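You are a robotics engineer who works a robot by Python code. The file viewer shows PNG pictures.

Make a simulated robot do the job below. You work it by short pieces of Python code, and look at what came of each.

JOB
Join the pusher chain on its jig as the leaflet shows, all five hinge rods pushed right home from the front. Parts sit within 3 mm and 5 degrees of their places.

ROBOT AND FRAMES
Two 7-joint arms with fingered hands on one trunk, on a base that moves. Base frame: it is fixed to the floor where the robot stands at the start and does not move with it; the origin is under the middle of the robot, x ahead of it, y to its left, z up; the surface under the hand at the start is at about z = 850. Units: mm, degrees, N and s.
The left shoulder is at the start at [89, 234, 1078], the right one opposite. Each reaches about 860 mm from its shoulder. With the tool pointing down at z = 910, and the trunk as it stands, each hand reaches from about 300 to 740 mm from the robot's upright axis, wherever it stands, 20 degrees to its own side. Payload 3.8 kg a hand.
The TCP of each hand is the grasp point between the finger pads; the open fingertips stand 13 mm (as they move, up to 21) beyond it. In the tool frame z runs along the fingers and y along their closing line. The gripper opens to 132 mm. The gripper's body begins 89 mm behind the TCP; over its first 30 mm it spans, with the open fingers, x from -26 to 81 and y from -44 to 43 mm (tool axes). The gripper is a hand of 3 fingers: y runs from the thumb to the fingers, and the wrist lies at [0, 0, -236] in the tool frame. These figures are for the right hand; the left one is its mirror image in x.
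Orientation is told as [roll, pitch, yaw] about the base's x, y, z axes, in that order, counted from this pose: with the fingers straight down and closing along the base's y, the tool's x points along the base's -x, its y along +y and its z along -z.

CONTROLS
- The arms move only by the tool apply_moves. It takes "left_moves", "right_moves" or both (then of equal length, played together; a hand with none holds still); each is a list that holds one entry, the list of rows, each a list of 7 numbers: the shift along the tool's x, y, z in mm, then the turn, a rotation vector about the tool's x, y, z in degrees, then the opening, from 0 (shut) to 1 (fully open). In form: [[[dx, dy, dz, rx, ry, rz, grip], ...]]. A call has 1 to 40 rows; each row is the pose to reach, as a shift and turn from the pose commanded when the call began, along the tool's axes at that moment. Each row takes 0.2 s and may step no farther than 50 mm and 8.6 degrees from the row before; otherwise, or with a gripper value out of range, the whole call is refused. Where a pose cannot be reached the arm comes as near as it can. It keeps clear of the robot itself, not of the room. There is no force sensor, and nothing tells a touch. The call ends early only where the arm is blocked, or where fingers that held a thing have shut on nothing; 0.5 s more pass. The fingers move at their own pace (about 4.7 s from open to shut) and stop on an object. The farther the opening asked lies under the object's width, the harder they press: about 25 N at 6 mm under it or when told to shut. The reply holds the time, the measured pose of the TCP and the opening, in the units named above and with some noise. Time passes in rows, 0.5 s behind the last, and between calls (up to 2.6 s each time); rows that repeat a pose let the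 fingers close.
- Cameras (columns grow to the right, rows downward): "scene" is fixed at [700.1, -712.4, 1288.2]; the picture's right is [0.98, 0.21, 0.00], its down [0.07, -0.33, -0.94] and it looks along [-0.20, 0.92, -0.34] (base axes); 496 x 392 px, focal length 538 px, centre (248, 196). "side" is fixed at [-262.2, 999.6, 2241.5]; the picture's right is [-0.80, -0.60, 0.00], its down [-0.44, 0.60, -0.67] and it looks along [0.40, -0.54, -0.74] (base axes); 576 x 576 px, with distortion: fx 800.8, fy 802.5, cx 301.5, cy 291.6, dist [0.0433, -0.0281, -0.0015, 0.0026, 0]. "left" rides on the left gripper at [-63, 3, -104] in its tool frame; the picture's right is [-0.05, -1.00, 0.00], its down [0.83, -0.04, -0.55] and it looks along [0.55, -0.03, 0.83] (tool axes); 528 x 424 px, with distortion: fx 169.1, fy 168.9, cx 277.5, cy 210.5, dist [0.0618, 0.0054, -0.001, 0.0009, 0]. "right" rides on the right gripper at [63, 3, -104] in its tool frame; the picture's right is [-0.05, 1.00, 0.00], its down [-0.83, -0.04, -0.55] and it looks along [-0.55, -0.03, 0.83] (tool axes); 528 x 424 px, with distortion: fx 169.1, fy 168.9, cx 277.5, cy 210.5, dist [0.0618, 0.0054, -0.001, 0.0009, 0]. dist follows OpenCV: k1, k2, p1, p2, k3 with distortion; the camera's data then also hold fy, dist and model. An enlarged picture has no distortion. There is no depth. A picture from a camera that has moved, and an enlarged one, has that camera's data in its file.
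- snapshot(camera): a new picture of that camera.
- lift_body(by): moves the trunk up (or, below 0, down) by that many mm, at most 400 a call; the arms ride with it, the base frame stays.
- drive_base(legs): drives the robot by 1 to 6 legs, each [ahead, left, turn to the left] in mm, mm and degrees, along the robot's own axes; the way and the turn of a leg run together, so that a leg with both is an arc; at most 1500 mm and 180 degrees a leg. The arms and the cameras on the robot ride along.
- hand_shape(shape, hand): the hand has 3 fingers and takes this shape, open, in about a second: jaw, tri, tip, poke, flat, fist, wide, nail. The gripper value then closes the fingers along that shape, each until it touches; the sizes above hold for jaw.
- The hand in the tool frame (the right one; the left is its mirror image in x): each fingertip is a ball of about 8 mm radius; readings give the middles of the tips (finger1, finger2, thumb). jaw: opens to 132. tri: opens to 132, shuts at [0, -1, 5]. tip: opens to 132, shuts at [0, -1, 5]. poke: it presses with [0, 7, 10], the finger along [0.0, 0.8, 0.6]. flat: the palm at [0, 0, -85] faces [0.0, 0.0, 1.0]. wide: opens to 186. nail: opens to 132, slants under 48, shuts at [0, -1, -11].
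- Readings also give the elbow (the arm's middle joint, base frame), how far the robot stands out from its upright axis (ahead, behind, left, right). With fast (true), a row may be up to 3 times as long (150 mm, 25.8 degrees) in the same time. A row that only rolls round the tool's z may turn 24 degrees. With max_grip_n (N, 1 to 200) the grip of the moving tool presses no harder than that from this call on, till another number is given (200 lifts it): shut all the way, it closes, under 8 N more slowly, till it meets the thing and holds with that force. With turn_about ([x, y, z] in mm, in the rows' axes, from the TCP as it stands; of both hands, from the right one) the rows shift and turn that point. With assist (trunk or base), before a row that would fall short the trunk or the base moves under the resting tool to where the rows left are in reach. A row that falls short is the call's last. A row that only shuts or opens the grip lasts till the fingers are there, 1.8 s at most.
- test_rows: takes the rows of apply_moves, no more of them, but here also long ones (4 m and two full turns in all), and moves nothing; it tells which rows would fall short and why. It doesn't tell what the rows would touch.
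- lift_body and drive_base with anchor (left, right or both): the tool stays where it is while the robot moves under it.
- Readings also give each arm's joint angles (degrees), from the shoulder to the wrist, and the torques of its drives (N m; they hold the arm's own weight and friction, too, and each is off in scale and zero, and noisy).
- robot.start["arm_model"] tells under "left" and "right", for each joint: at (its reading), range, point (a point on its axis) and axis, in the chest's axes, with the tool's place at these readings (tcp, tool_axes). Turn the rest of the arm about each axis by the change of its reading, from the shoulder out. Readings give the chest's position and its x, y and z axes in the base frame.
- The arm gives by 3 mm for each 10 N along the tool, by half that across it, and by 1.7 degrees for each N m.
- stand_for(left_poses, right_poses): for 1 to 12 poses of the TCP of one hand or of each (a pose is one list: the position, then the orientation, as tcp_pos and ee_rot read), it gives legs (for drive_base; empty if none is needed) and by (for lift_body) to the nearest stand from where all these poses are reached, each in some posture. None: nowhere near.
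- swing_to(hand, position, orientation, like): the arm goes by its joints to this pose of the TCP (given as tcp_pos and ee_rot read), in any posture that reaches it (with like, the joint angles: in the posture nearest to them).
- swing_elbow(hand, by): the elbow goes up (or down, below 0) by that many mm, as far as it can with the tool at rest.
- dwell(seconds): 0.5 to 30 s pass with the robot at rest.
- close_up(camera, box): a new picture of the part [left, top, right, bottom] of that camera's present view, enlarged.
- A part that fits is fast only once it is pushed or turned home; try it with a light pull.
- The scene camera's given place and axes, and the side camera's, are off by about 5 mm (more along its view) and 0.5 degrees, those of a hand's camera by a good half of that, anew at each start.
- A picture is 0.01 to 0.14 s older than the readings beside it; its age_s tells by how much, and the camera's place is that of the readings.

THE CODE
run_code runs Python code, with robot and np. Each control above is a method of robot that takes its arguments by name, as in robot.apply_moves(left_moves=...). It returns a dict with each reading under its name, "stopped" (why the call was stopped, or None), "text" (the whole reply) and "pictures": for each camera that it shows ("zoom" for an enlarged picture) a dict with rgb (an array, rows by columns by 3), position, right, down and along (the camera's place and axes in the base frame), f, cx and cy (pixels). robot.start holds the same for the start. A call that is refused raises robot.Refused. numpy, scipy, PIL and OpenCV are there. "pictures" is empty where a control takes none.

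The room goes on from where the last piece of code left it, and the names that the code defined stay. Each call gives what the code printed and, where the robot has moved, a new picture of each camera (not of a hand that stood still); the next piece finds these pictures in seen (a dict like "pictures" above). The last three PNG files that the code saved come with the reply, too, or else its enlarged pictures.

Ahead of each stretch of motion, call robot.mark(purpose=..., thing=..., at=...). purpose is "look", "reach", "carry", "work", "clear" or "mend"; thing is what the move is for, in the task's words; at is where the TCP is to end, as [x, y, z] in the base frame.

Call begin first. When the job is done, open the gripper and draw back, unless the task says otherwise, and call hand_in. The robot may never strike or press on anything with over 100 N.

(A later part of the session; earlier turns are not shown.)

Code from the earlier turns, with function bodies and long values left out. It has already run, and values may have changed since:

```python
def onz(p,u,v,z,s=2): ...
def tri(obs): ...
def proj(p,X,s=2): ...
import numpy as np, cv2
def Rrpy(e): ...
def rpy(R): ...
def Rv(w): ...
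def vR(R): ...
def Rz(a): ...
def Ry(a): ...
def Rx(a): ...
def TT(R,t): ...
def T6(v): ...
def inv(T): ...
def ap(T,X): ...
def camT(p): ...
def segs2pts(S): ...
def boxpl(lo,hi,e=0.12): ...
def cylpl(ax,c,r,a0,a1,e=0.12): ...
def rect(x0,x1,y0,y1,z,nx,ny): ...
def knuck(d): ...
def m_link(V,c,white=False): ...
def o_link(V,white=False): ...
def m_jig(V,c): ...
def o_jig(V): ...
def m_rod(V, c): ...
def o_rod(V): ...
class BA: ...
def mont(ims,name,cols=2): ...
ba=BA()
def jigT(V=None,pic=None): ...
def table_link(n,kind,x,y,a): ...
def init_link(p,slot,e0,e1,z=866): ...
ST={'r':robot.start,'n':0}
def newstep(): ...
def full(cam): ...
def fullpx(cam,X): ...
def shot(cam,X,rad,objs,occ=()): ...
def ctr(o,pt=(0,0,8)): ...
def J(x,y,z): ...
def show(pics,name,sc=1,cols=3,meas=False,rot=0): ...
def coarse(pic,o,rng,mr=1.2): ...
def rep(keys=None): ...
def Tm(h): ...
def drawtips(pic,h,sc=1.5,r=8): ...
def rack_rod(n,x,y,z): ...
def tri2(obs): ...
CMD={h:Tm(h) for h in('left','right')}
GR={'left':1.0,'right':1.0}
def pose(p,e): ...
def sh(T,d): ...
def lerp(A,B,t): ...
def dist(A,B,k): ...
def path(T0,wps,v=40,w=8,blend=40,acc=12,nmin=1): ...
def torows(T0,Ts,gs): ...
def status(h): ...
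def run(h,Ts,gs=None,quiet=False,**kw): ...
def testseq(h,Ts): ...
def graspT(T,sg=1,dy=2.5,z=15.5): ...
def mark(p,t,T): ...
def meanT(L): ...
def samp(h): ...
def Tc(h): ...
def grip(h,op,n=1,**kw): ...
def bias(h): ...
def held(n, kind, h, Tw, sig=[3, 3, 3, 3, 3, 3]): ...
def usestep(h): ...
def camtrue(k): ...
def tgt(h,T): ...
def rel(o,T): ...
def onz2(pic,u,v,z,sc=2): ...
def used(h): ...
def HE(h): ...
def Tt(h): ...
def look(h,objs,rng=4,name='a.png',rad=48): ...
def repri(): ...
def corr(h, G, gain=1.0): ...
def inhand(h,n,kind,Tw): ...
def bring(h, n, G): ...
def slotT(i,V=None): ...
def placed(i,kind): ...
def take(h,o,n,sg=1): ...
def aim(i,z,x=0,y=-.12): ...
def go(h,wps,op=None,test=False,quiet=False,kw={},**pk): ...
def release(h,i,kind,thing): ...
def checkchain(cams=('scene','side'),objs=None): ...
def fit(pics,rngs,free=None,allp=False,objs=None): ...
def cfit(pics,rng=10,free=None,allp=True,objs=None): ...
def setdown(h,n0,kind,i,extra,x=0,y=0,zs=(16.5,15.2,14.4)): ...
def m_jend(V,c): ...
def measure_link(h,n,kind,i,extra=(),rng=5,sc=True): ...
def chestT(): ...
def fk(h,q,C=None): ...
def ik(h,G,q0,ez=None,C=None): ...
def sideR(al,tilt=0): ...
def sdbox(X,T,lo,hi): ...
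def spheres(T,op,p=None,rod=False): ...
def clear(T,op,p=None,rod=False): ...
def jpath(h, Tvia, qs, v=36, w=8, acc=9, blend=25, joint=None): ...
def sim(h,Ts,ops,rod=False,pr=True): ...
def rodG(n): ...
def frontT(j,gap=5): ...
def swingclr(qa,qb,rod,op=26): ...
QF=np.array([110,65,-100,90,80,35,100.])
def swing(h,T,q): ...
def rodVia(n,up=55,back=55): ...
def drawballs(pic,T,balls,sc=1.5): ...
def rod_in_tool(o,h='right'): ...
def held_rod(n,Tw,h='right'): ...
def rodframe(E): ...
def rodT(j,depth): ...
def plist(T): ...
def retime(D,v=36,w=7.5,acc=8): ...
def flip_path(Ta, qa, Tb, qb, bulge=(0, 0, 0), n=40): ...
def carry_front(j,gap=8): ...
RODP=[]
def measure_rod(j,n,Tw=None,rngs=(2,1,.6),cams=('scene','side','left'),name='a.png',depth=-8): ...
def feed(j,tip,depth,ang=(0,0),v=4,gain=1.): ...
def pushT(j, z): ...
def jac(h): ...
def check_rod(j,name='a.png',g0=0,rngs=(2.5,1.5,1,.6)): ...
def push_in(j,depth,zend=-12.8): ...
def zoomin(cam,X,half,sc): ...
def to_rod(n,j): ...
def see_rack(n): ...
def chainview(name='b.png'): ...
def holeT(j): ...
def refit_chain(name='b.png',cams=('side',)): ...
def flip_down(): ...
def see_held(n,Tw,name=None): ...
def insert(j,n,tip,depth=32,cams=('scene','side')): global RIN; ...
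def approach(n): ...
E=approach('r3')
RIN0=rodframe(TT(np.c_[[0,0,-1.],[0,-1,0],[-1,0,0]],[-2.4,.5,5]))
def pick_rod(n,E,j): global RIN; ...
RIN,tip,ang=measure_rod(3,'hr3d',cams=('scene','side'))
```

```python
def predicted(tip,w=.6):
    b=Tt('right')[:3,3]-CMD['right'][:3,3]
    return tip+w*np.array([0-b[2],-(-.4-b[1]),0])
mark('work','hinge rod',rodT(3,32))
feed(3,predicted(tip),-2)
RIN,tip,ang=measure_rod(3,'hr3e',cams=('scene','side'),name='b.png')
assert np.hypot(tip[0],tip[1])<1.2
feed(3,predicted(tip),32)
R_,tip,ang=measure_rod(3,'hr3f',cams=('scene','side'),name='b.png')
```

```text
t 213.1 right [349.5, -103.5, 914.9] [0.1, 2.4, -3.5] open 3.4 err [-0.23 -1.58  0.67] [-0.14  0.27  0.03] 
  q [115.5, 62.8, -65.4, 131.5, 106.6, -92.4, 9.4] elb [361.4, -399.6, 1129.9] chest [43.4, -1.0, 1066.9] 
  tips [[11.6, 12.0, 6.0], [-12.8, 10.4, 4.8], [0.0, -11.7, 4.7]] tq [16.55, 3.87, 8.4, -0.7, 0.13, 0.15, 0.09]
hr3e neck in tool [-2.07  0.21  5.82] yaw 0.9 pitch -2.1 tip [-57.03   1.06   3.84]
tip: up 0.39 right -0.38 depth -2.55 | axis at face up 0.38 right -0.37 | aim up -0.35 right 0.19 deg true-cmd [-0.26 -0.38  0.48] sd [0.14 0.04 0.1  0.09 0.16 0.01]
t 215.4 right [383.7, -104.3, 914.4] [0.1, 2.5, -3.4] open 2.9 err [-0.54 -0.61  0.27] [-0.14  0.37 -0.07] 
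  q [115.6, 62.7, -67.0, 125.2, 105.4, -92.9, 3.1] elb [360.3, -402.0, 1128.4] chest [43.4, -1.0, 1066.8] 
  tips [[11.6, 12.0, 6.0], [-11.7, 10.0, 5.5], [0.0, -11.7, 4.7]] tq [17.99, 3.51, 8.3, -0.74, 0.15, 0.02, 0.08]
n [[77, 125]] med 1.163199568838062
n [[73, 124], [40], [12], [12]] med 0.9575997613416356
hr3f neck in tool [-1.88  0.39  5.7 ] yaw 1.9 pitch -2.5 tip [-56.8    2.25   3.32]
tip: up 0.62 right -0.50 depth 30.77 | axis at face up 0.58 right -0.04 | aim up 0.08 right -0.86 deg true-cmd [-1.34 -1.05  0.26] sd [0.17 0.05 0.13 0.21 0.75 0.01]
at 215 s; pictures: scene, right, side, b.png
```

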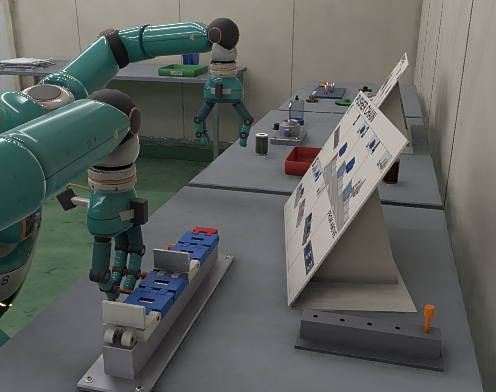

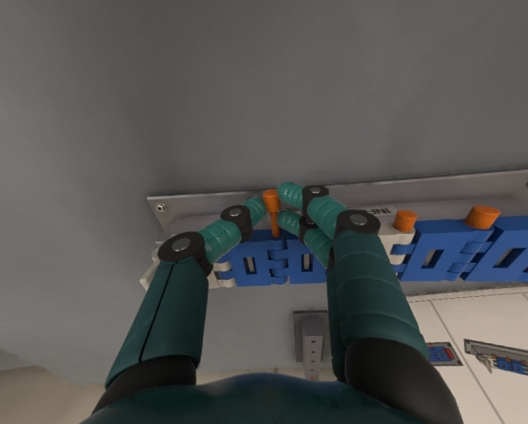

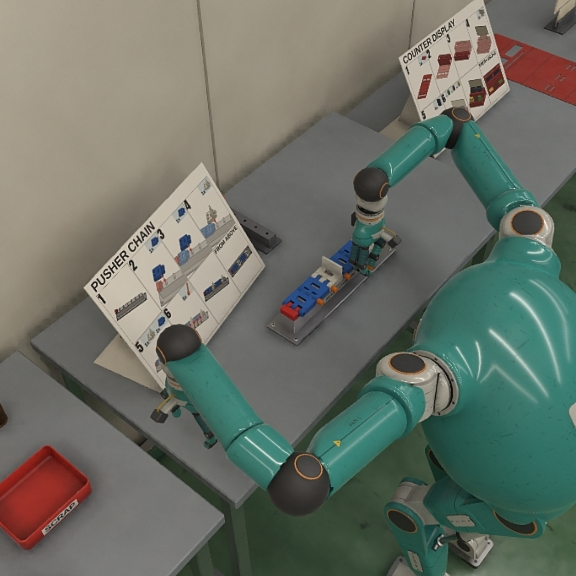

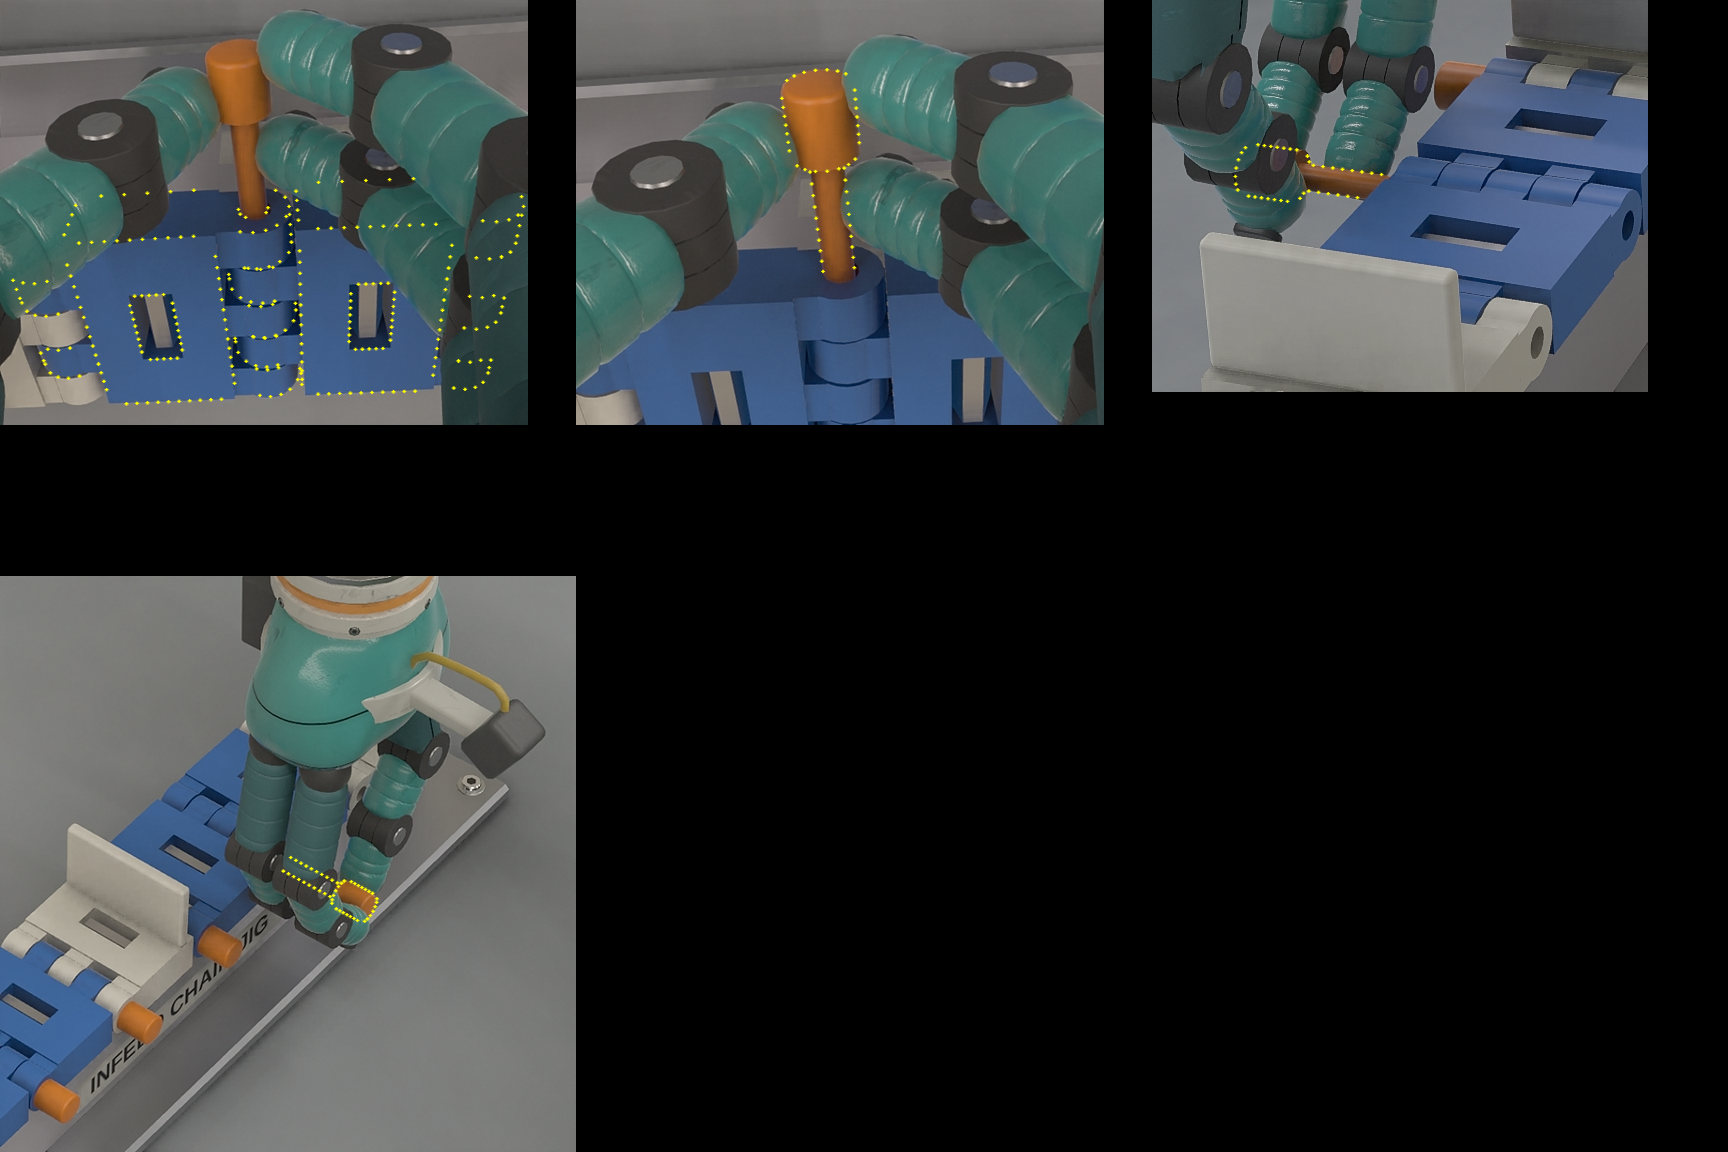

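```python
push_in(3,tip[2],-10.0)
gap=check_rod(3,g0=-.3,rngs=(1.2,.8,.6))
```

```text
t 220.1 right [378.9, -123.9, 913.5] [0.0, 2.4, -3.3] open 26.3 err [-0.94  0.38  1.32] [-0.04  0.27 -0.17] 
  q [113.6, 66.3, -65.6, 127.6, 105.4, -93.2, 1.5] elb [348.3, -418.9, 1124.2] chest [43.1, -1.0, 1066.8] 
  tips [[12.2, 21.2, 5.0], [-11.4, 20.5, 5.9], [-0.3, -22.5, 3.7]] tq [17.27, 4.01, 8.53, -1.44, -0.93, 0.06, 0.08]
n [[60, 124]] med 1.4399442351461196
gap under head -0.43 [ 0.13  0.13  0.43 -0.    0.08  0.  ] [array([ 0.37, -0.01,  0.19,  0.1 ,  0.01,  0.16]), array([ 0.22, -0.12,  0.21,  0.09,  0.05, -1.71])]
finger at [  0.11  -0.1  -11.4 ] cmd [ -0.25   0.34 -10.2 ]
at 221 s; pictures: scene, right, side, a.png
```

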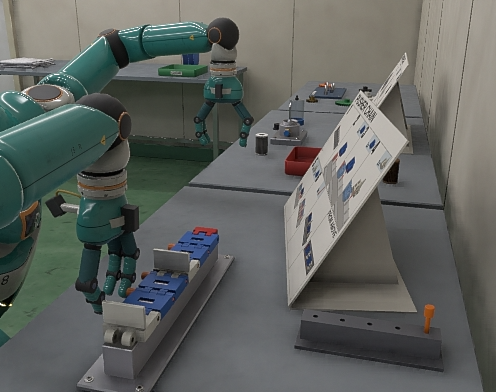

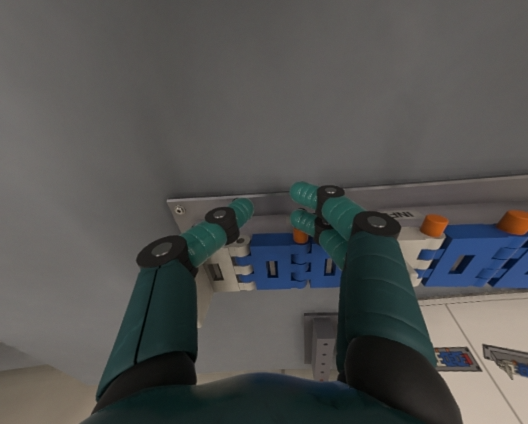

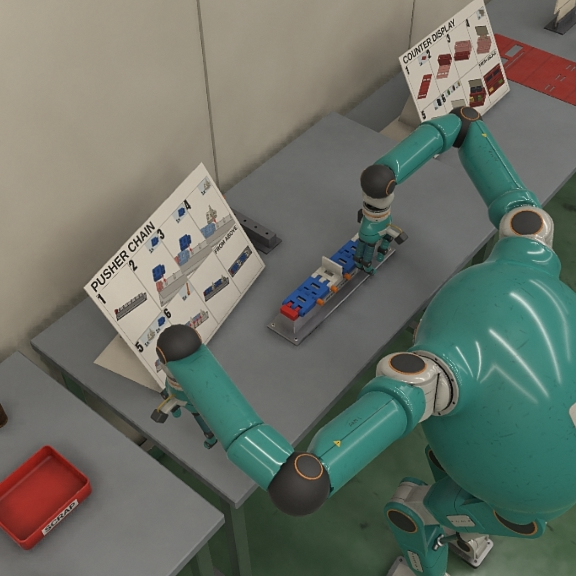

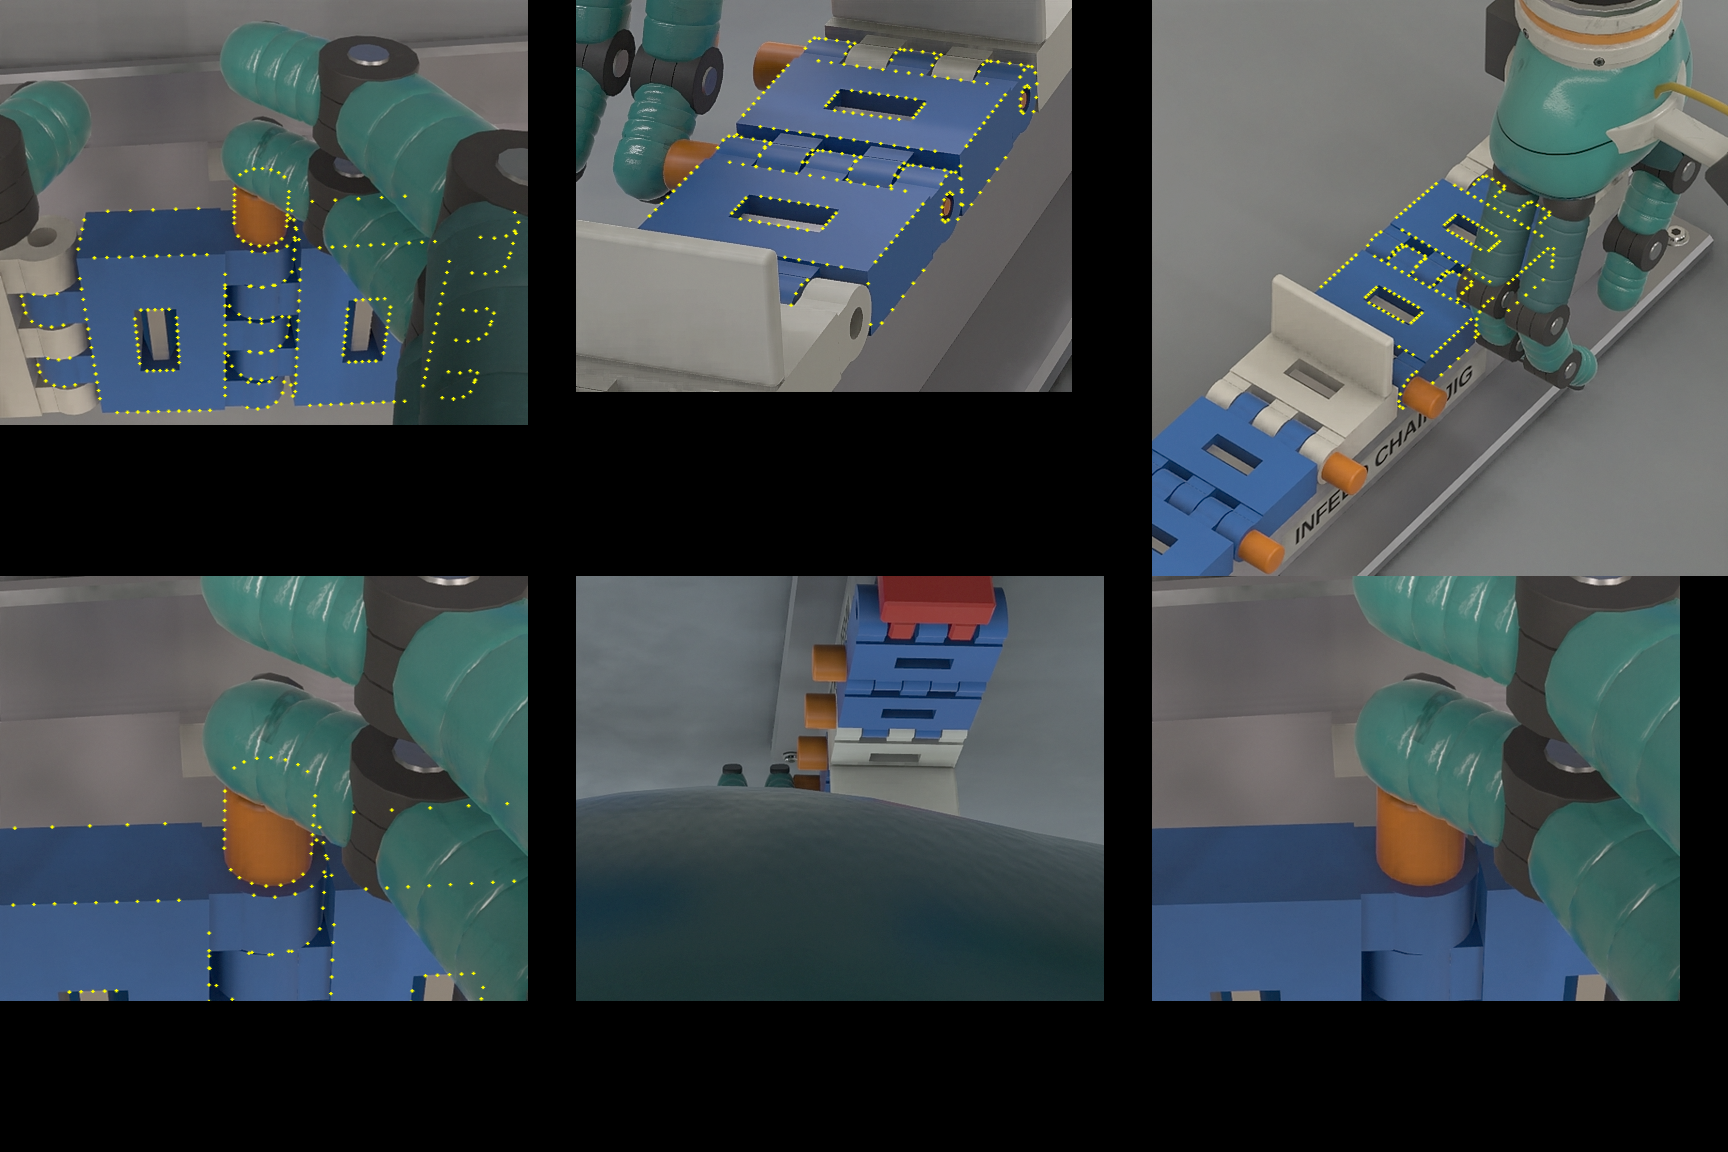

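```python
RODP.append('R3')
# dry check of the swing first (no motion)
n='r4';x=ba.V[n][0];print(ba.V[n])
MID=pose([520+(x-655)*.35,-120,1012],[25,8,-48])
qa=np.array(ST['r']['right_joint angles'])
qm,e,p=ik('right',MID,qa,1120);print(qm,e)
for args in ((),(70,60),(85,70)):
    V=rodVia(n,*args);qv,e,p=ik('right',V,QF,1120);print(args,V[:3,3],qv,e,swingclr(qm,qv,False))
```

```text
[798.91 -77.93 910.47  -0.09  -0.02]
[110.57  67.58 -53.44  97.61 100.11 -83.31  17.93] 6.625271692982488e-05
() [ 754.77 -117.67  967.97] [ 117.92   65.04 -110.74   84.18   97.28   26.73   97.49] 0.0001641707018950253 [ 67.  94.  49.  16. 959.]
(70, 60) [ 751.06 -121.02  982.97] [ 116.84   67.44 -106.32   86.03   95.96   23.27   97.03] 0.00019176479439883835 [ 82.  94.  55.  27. 972.]
(85, 70) [ 743.62 -127.71  997.97] [ 115.46   70.49 -101.79   88.7    94.82   19.89   96.4 ] 0.00023776095688116512 [ 97.  94.  63.  37. 984.]
at 221 s; pictures: none, as the robot has not moved
```

```python
def to_rod2(n,j,args=(70,60)):
    ax=holeT(j)[:3,2];T0=CMD['right'].copy();G=rodG(n)
    x=ba.V[n][0]
    MID=pose([520+(x-655)*.35,-120,1012],[25,8,-48])
    robot.mark(purpose='reach',thing='hinge rod',at=[round(float(v),1) for v in G[:3,3]])
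    Ts=path(T0,[sh(T0,-ax*14),sh(T0,-ax*14+[0,0,85]),MID],v=36,acc=7,blend=28)
    print(len(Ts),np.min([clear(T,26) for T in Ts[3:]],0))
    txt=robot.test_rows(right_moves=[torows(T0,Ts,[.2]*len(Ts))])['text'];assert txt.startswith('every row'),txt
    run('right',Ts)
    V=rodVia(n,*args);qv,e,p=ik('right',V,QF,1120);c=swingclr(np.array(ST['r']['right_joint angles']),qv,False);print(qv,e,c)
    assert c[:4].min()>12
    swing('right',V,qv)
to_rod2('r4',3)
E=approach('r4'); refit_chain()
```

```text
14 [ 95.69  31.23 134.09  93.11]
t 224.3 right [570.6, -119.7, 1011.8] [25.1, 8.1, -48.1] open 26.3 err [ 0.23  0.3  -0.2 ] [-0.11  0.05  0.13] 
  q [114.3, 69.5, -60.0, 97.7, 102.9, -79.4, 17.1] elb [339.0, -436.0, 1139.1] chest [42.6, -0.6, 1068.5] 
  tips [[12.2, 21.2, 5.0], [-12.0, 20.6, 5.1], [-0.3, -22.5, 3.7]] tq [19.22, 4.69, 9.67, -0.34, 0.08, 0.63, 0.12]
[ 116.23   67.31 -105.95   85.79   95.54   23.26   97.23] 0.00018511184093279175 [ 82.  94.  64.  29. 974.]
t 227.4 right [751.3, -121.0, 982.6] [3.8, 87.1, -134.5] open 26.3 err [ 0.24  0.02 -0.37] [-0.3   0.11 -0.18] 
  q [117.4, 67.1, -107.8, 85.9, 97.0, 24.3, 96.5] elb [348.7, -420.3, 1124.1] chest [42.7, -0.5, 1068.0] 
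  tips [[12.2, 21.2, 5.0], [-12.0, 21.0, 5.4], [-0.3, -22.5, 3.7]] tq [21.63, 4.8, 9.61, -1.24, 0.15, 0.97, -0.03]
t 229.5 right [795.6, -81.8, 911.2] [-100.9, 89.9, 121.2] open 26.3 err [ 0.46 -0.74 -1.77] [0.1  0.02 0.1 ] 
  q [108.9, 50.9, -107.5, 65.5, 91.2, 32.5, 103.7] elb [388.5, -358.3, 1060.8] chest [42.5, 1.0, 1068.1] 
  tips [[12.2, 21.2, 5.0], [-12.0, 21.0, 5.4], [-0.3, -22.5, 3.7]] tq [25.07, 7.02, 8.52, -1.22, 0.48, 1.03, 0.07]
right107 [-0.45 -0.92  0.86 -0.   -0.01 -0.02] +- [0.18 0.04 0.31 0.08 0.08 0.07]
true-cmd [-0.38  0.09 -1.06]
r4 neck in tool [-1.44  0.53  5.12] yaw 0.2 pitch -0.1 tip [-56.44   0.71   5.03]
P0 [ 0.37 -0.23  0.16 -0.08  0.02 -0.02]
P1 [ 0.36 -0.45  0.17 -0.09 -0.04 -0.02]
P2 [ 0.37 -0.17  0.16  0.04 -0.03  0.  ]
P3 [ 0.38 -0.01  0.16 -0.08  0.01 -0.15]
P4 [ 0.22 -0.13  0.16 -0.01 -0.01 -1.71]
P5 [-0.03  0.18  0.15  0.01 -0.01 -0.12]
R0 [-0.14 -0.21  0.55 -0.2   0.12 -0.  ]
R1 [-0.09 -0.11  0.54  0.02 -0.06  0.  ]
R2 [0.02 0.04 0.19 0.14 0.2  0.  ]
R3 [ 0.03  0.06  0.37  0.17  0.15 -0.  ]
at 230 s; pictures: scene, right, side, a.png, b.png
```

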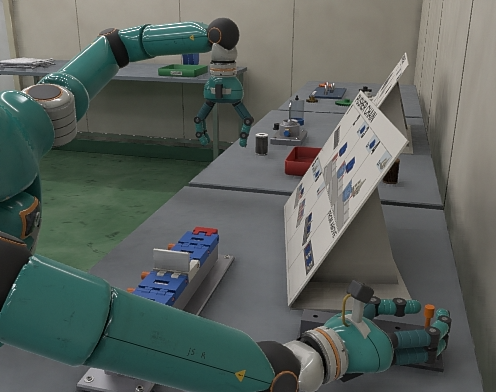

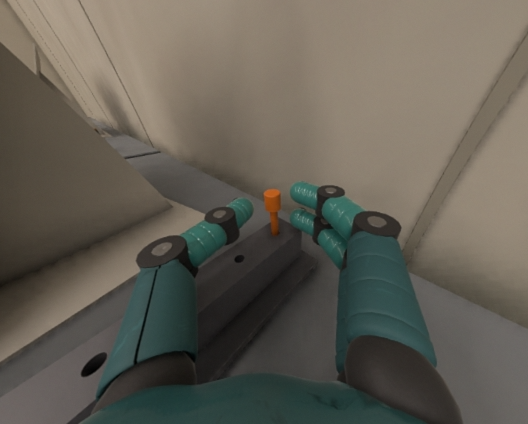

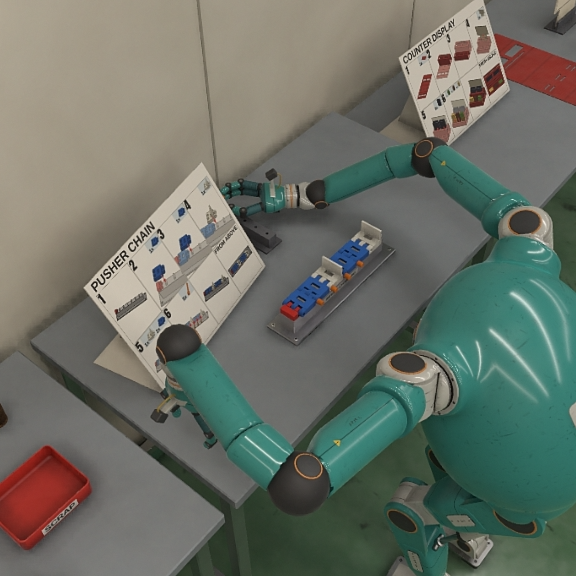

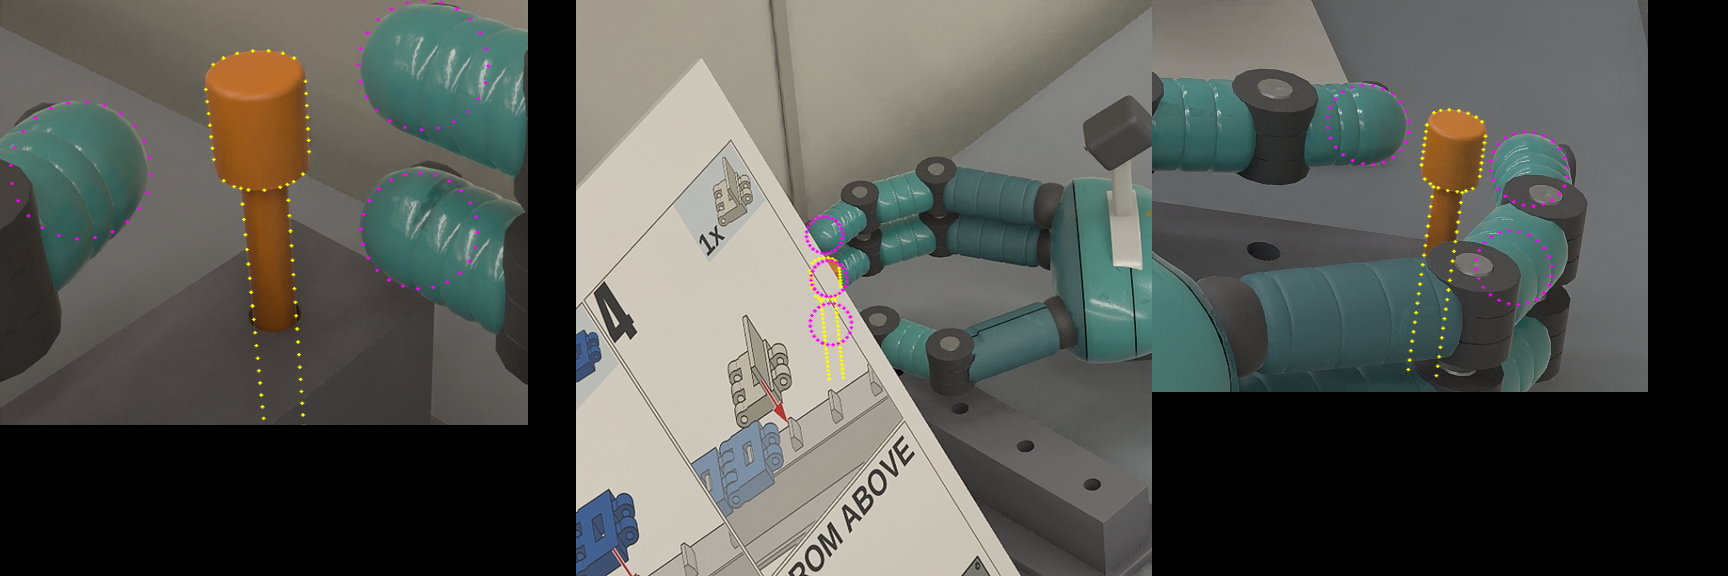

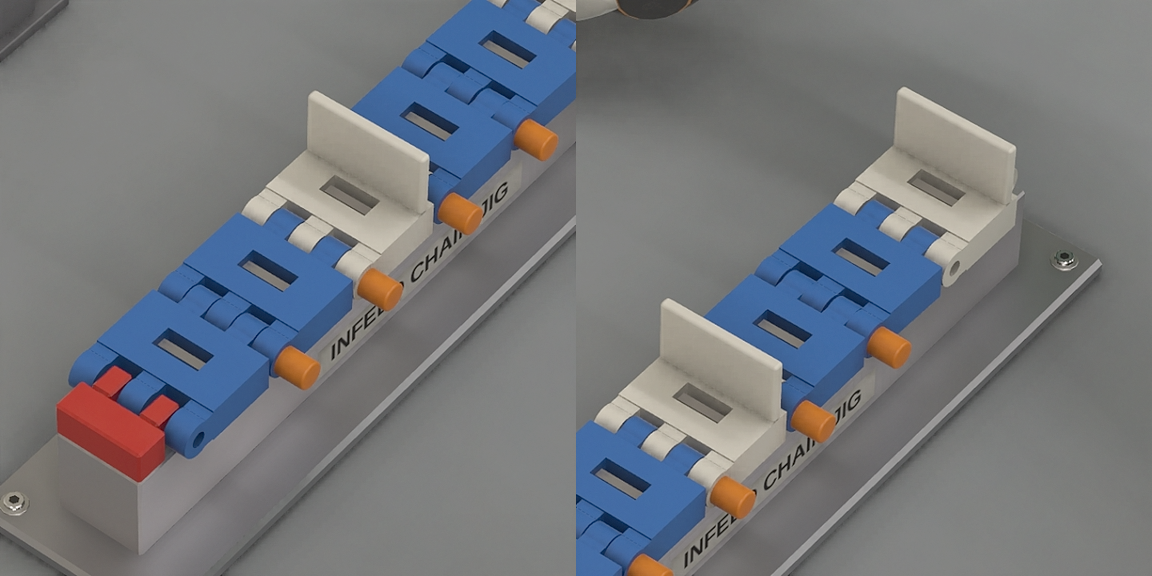

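```python
pick_rod('r4',E,4)
```

```text
t 231.0 right [794.1, -81.7, 913.2] [-123.6, 89.8, 98.3] open 6.5 err [-1.35 -0.58 -0.47] [-0.1   0.11  0.17] 
  q [109.0, 51.1, -107.4, 65.7, 91.3, 32.3, 103.5] elb [389.5, -361.7, 1060.5] chest [42.5, 0.9, 1068.1] 
  tips [[12.5, 12.1, 4.3], [-11.3, 8.9, 5.5], [-0.6, -13.2, 3.7]] tq [24.3, 5.5, 8.67, -1.5, 0.35, 1.09, 0.01]
t 233.8 right [735.2, -134.6, 1014.3] [-1.4, 87.2, -139.2] open 6.0 err [-0.99 -0.2   1.33] [0.2  0.2  0.06] 
  q [120.7, 72.4, -107.9, 90.9, 95.3, 22.0, 98.6] elb [329.9, -442.3, 1140.5] chest [42.5, 0.9, 1067.8] 
  tips [[12.5, 12.1, 4.3], [-11.7, 9.7, 5.7], [-0.6, -13.2, 3.7]] tq [21.09, 3.93, 9.71, -1.54, 0.06, 1.09, 0.08]
n [[56]] med 0.5424279174960748
n [[57]] med 0.5793265525608644
n [[56], [9]] med 0.6248509842753852
hr4b neck in tool [-3.17 -0.17  4.76] yaw -0.3 pitch -3.5 tip [-58.07  -0.46   1.44]
at 234 s; pictures: scene, right, side, b.png
```

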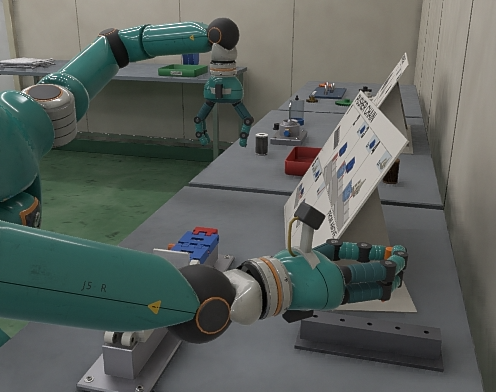

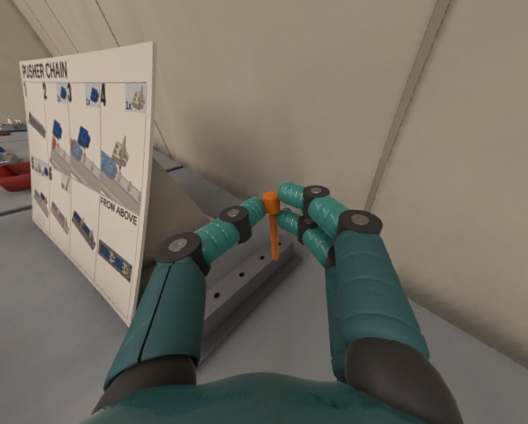

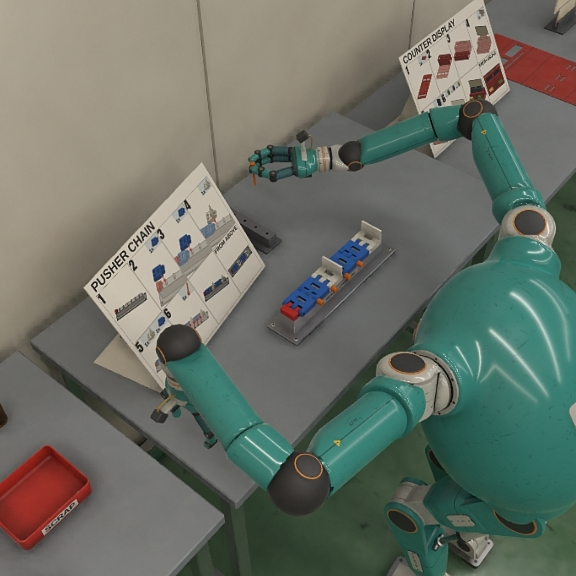

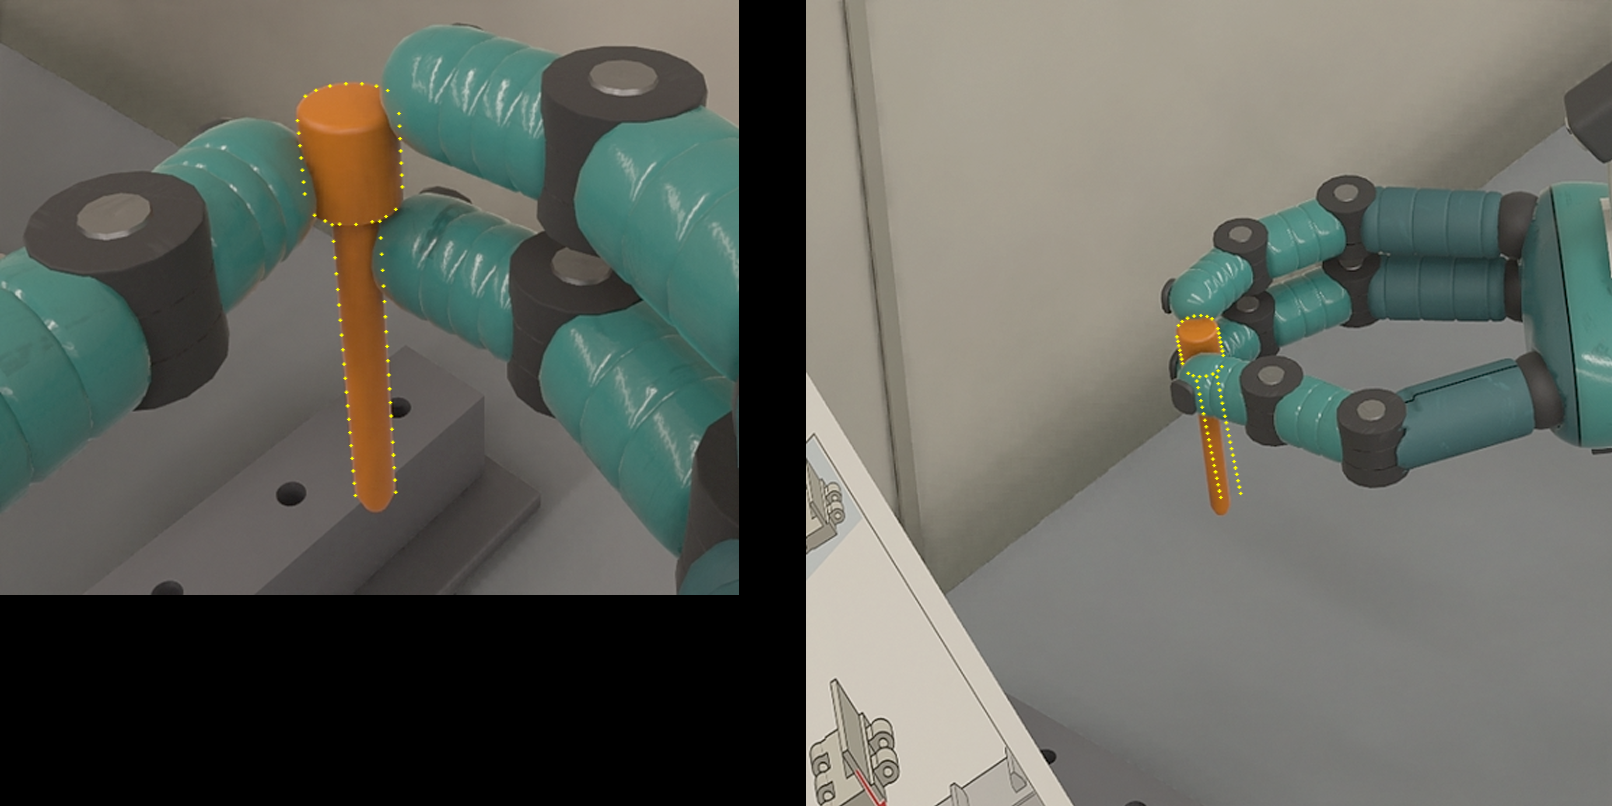

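```python
def see_held2(n,Tw,name=None):
    k=usestep('right');repri();ba.V[k]=ba.pri[k][0].copy()
    held_rod(n,Tt('right')@Tw)
    ps=[shot('right',ctr(n,(0,0,10)),52,[n]),shot('side',ctr(n,(0,0,15)),35,[n])]
    fit(ps,[2.5,2,1.5,1,.6],[k,n]);E=rod_in_tool(n)
    if name: show(ps,name,1.4)
    return rodframe(E)
G0=RIN0.copy();G0[:3,3]=[-2.6,-0.1,5]
RIN=see_held2('hr4c',G0,'b.png')
```

```text
n [[58], [32]] med 0.8110808655119781
hr4c neck in tool [-3.32 -0.22  5.3 ] yaw -0.5 pitch -0.2 tip [-58.32  -0.71   5.08]
at 234 s; pictures: b.png
```

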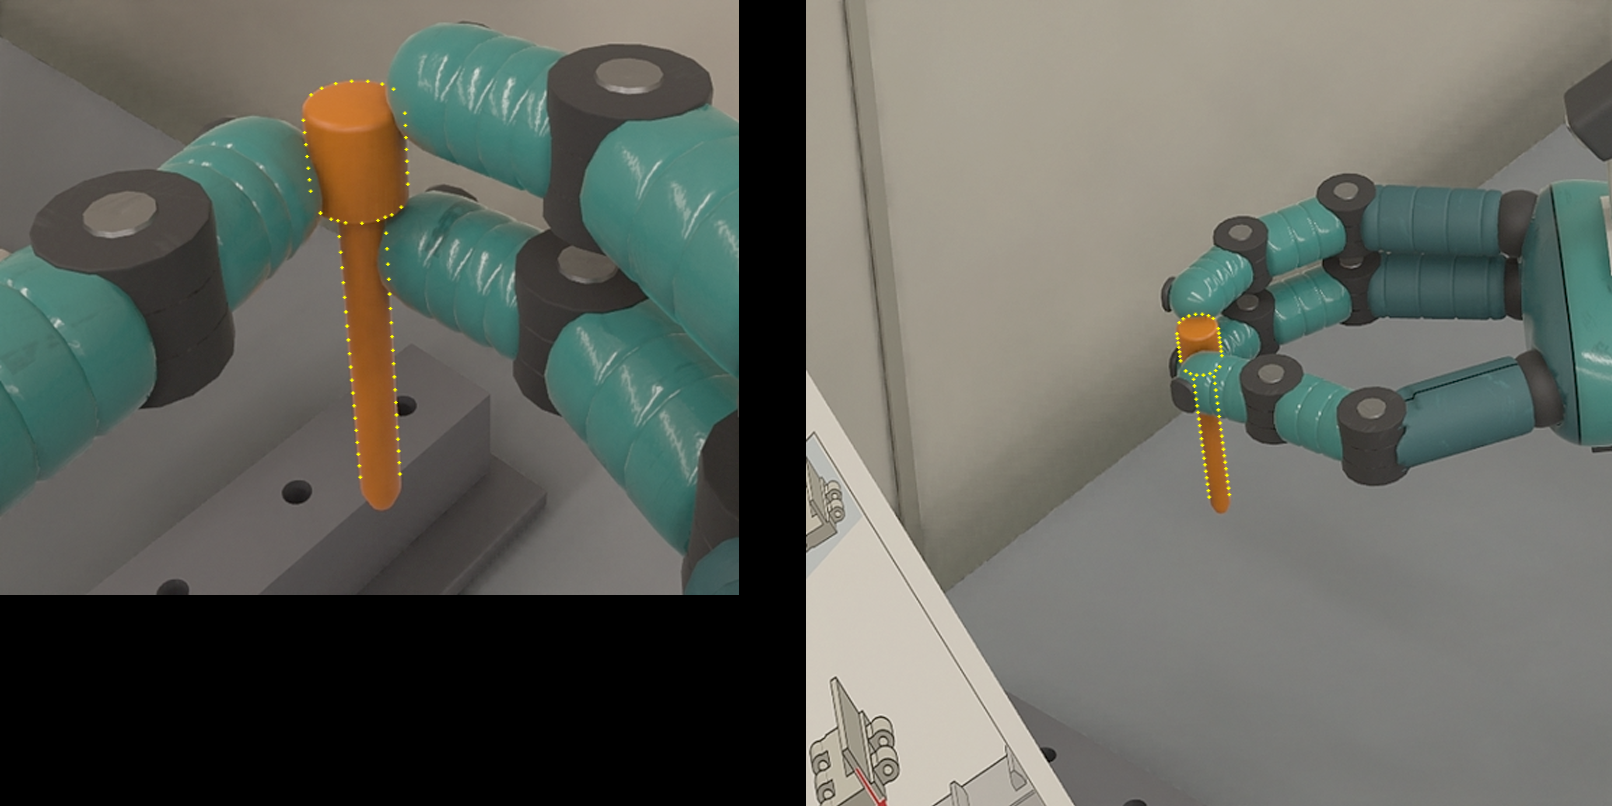

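```python
flip_down()
assert 2<ST['r']['right_opening']<9
carry_front(4)
RIN,tip,ang=measure_rod(4,'hr4d',cams=('scene','side'))
```

```text
[108.52  76.57 -68.66  97.56  86.68 -39.25  83.24] [ 690. -150. 1012.] tilt 37.5 [  89.  117.  109.   39. 1004.]
t 236.0 right [690.5, -150.0, 1012.5] [27.7, 50.3, -107.8] open 6.0 err [0.5 0.  0.5] [0.27 0.01 0.07] 
  q [106.0, 75.8, -65.0, 97.3, 85.9, -41.0, 82.9] elb [314.1, -464.4, 1112.3] chest [42.3, 1.0, 1068.6] 
  tips [[12.5, 12.1, 4.3], [-11.7, 9.7, 5.7], [-0.6, -13.2, 3.7]] tq [18.81, 5.79, 10.06, -0.33, 0.08, 0.98, 0.15]
22 [106.91  37.67 138.44  82.57]
t 240.7 right [340.0, -151.1, 913.8] [0.2, 0.6, -1.7] open 6.9 err [-0.43  0.51  0.4 ] [-0.2   0.36 -0.1 ] 
  q [111.5, 73.1, -61.5, 138.5, 106.7, -92.5, 4.0] elb [324.3, -449.7, 1126.2] chest [42.4, 0.4, 1067.5] 
  tips [[12.5, 12.1, 4.3], [-11.7, 9.7, 5.7], [-0.6, -13.2, 3.7]] tq [14.74, 3.81, 7.05, -0.94, 0.14, 0.08, 0.06]
hr4d neck in tool [-3.17 -0.22  4.84] yaw -0.4 pitch 1.1 tip [-58.15  -0.62   5.85]
tip: up -0.76 right -0.30 depth -8.94 | axis at face up -1.01 right -0.33 | aim up -1.57 right -0.21 deg true-cmd [-0.74  0.1   0.33] sd [0.14 0.04 0.1  0.09 0.17 0.01]
at 241 s; pictures: scene, right, side, a.png
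```

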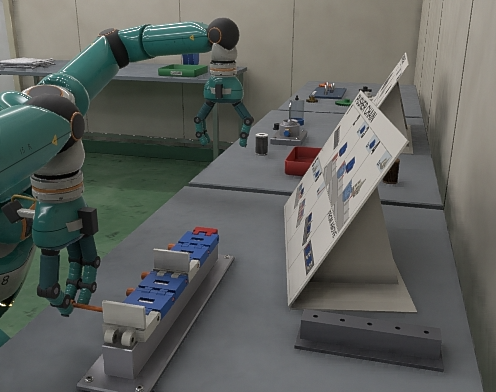

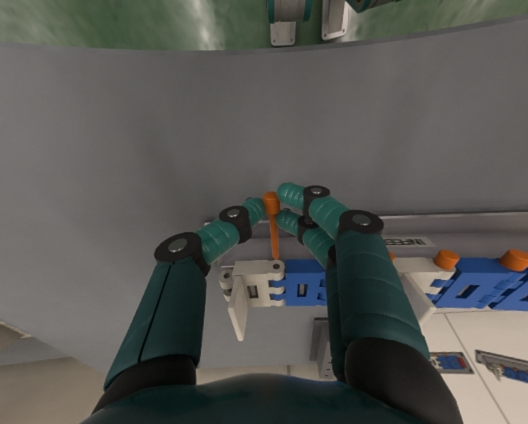

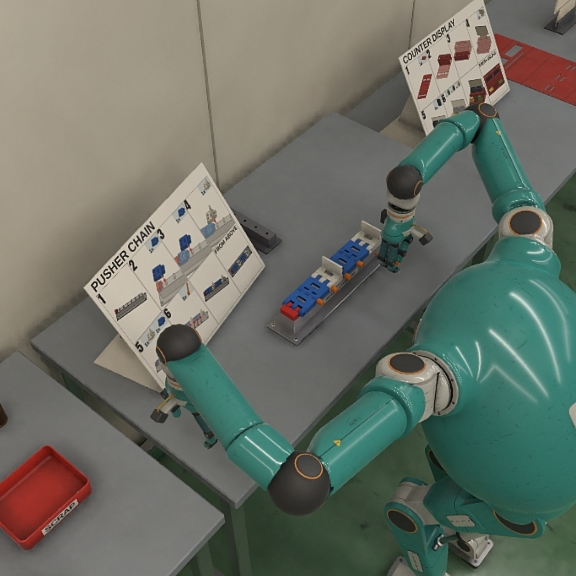

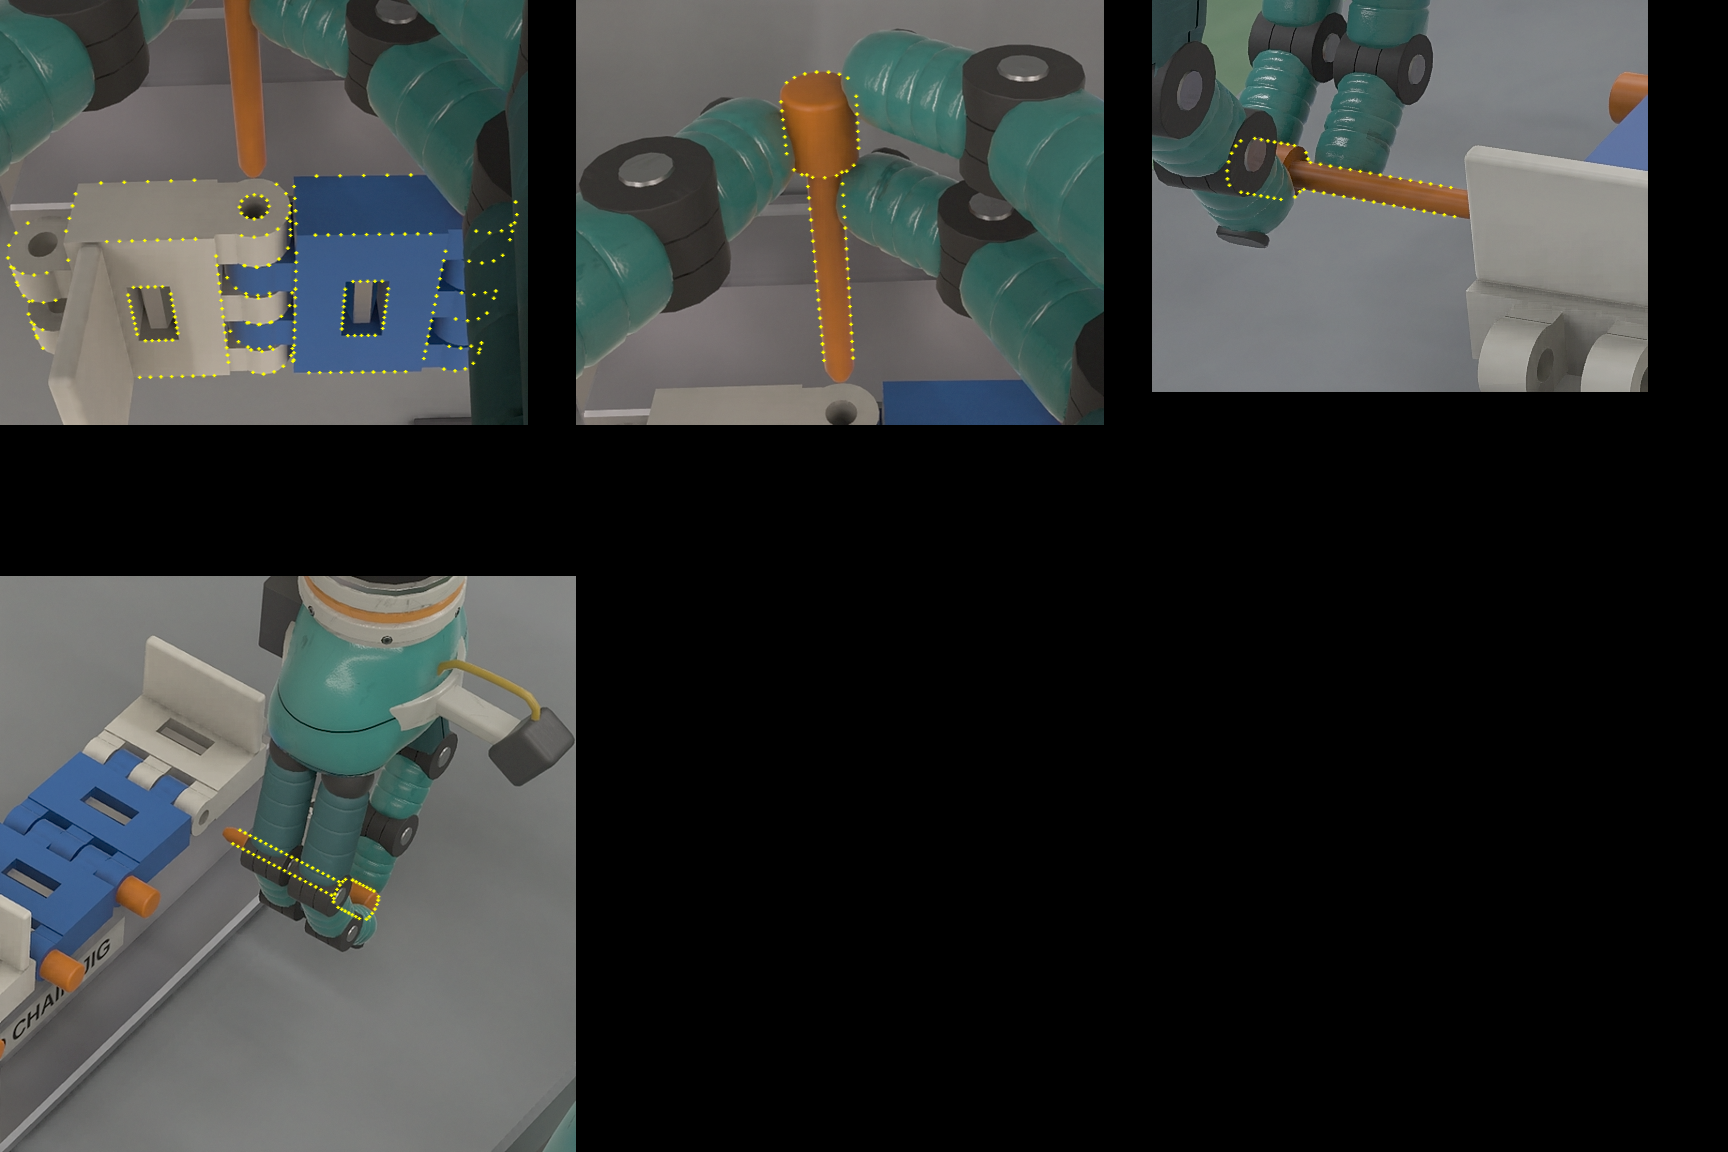

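```python
print(predicted(tip))
mark('work','hinge rod',rodT(4,32))
feed(4,predicted(tip),-2); RIN,tip,ang=measure_rod(4,'hr4e',cams=('scene','side'),name='a.png')
if np.hypot(tip[0],tip[1])<1.0:
    print(predicted(tip))
    feed(4,predicted(tip),32); R_,tip,ang=measure_rod(4,'hr4f',cams=('scene','side'),name='b.png')
```

```text
[-0.96  0.   -8.94]
t 241.7 right [346.8, -152.7, 913.7] [0.2, 0.6, -1.7] open 6.9 err [-0.56 -0.81 -0.66] [-0.2   0.36 -0.1 ] 
  q [112.0, 73.3, -62.8, 137.0, 106.3, -92.1, 2.4] elb [323.2, -451.2, 1128.7] chest [43.1, 0.3, 1067.9] 
  tips [[12.5, 12.1, 4.3], [-11.7, 9.7, 5.7], [-0.6, -13.2, 3.7]] tq [15.29, 3.14, 7.56, -1.0, 0.08, 0.01, 0.12]
hr4e neck in tool [-3.23 -0.26  4.94] yaw -0.4 pitch 1.1 tip [-58.22  -0.7    6.  ]
tip: up -0.39 right 0.45 depth -1.33 | axis at face up -0.43 right 0.44 | aim up -1.60 right -0.16 deg true-cmd [-0.17 -0.57 -0.13] sd [0.13 0.04 0.1  0.09 0.19 0.01]
[-0.31  0.34 -1.33]
t 243.9 right [379.5, -152.2, 913.2] [0.3, 0.4, -1.7] open 5.9 err [-1.19  0.69 -1.47] [-0.3   0.16 -0.1 ] 
  q [111.1, 72.0, -63.4, 130.5, 104.4, -93.4, -3.1] elb [329.0, -446.1, 1124.9] chest [43.2, 0.3, 1067.9] 
  tips [[12.5, 12.1, 4.3], [-11.7, 9.7, 5.7], [-0.6, -13.2, 3.7]] tq [15.78, 3.12, 7.99, -0.8, 0.05, 0.08, 0.06]
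n [[88, 100]] med 0.45094304186005457
n [[88, 101], [35], [0], [14]] med 0.49907339472623036
hr4f neck in tool [-3.28 -0.25  5.41] yaw -1.1 pitch 1.7 tip [-58.24  -1.3    7.02]
tip: up -1.69 right -0.25 depth 31.80 | axis at face up -0.52 right -0.51 | aim up -2.11 right 0.47 deg true-cmd [-0.35  0.38 -0.77] sd [0.31 0.06 0.2  0.25 1.35 0.01]
at 244 s; pictures: scene, right, side, a.png, b.png
```

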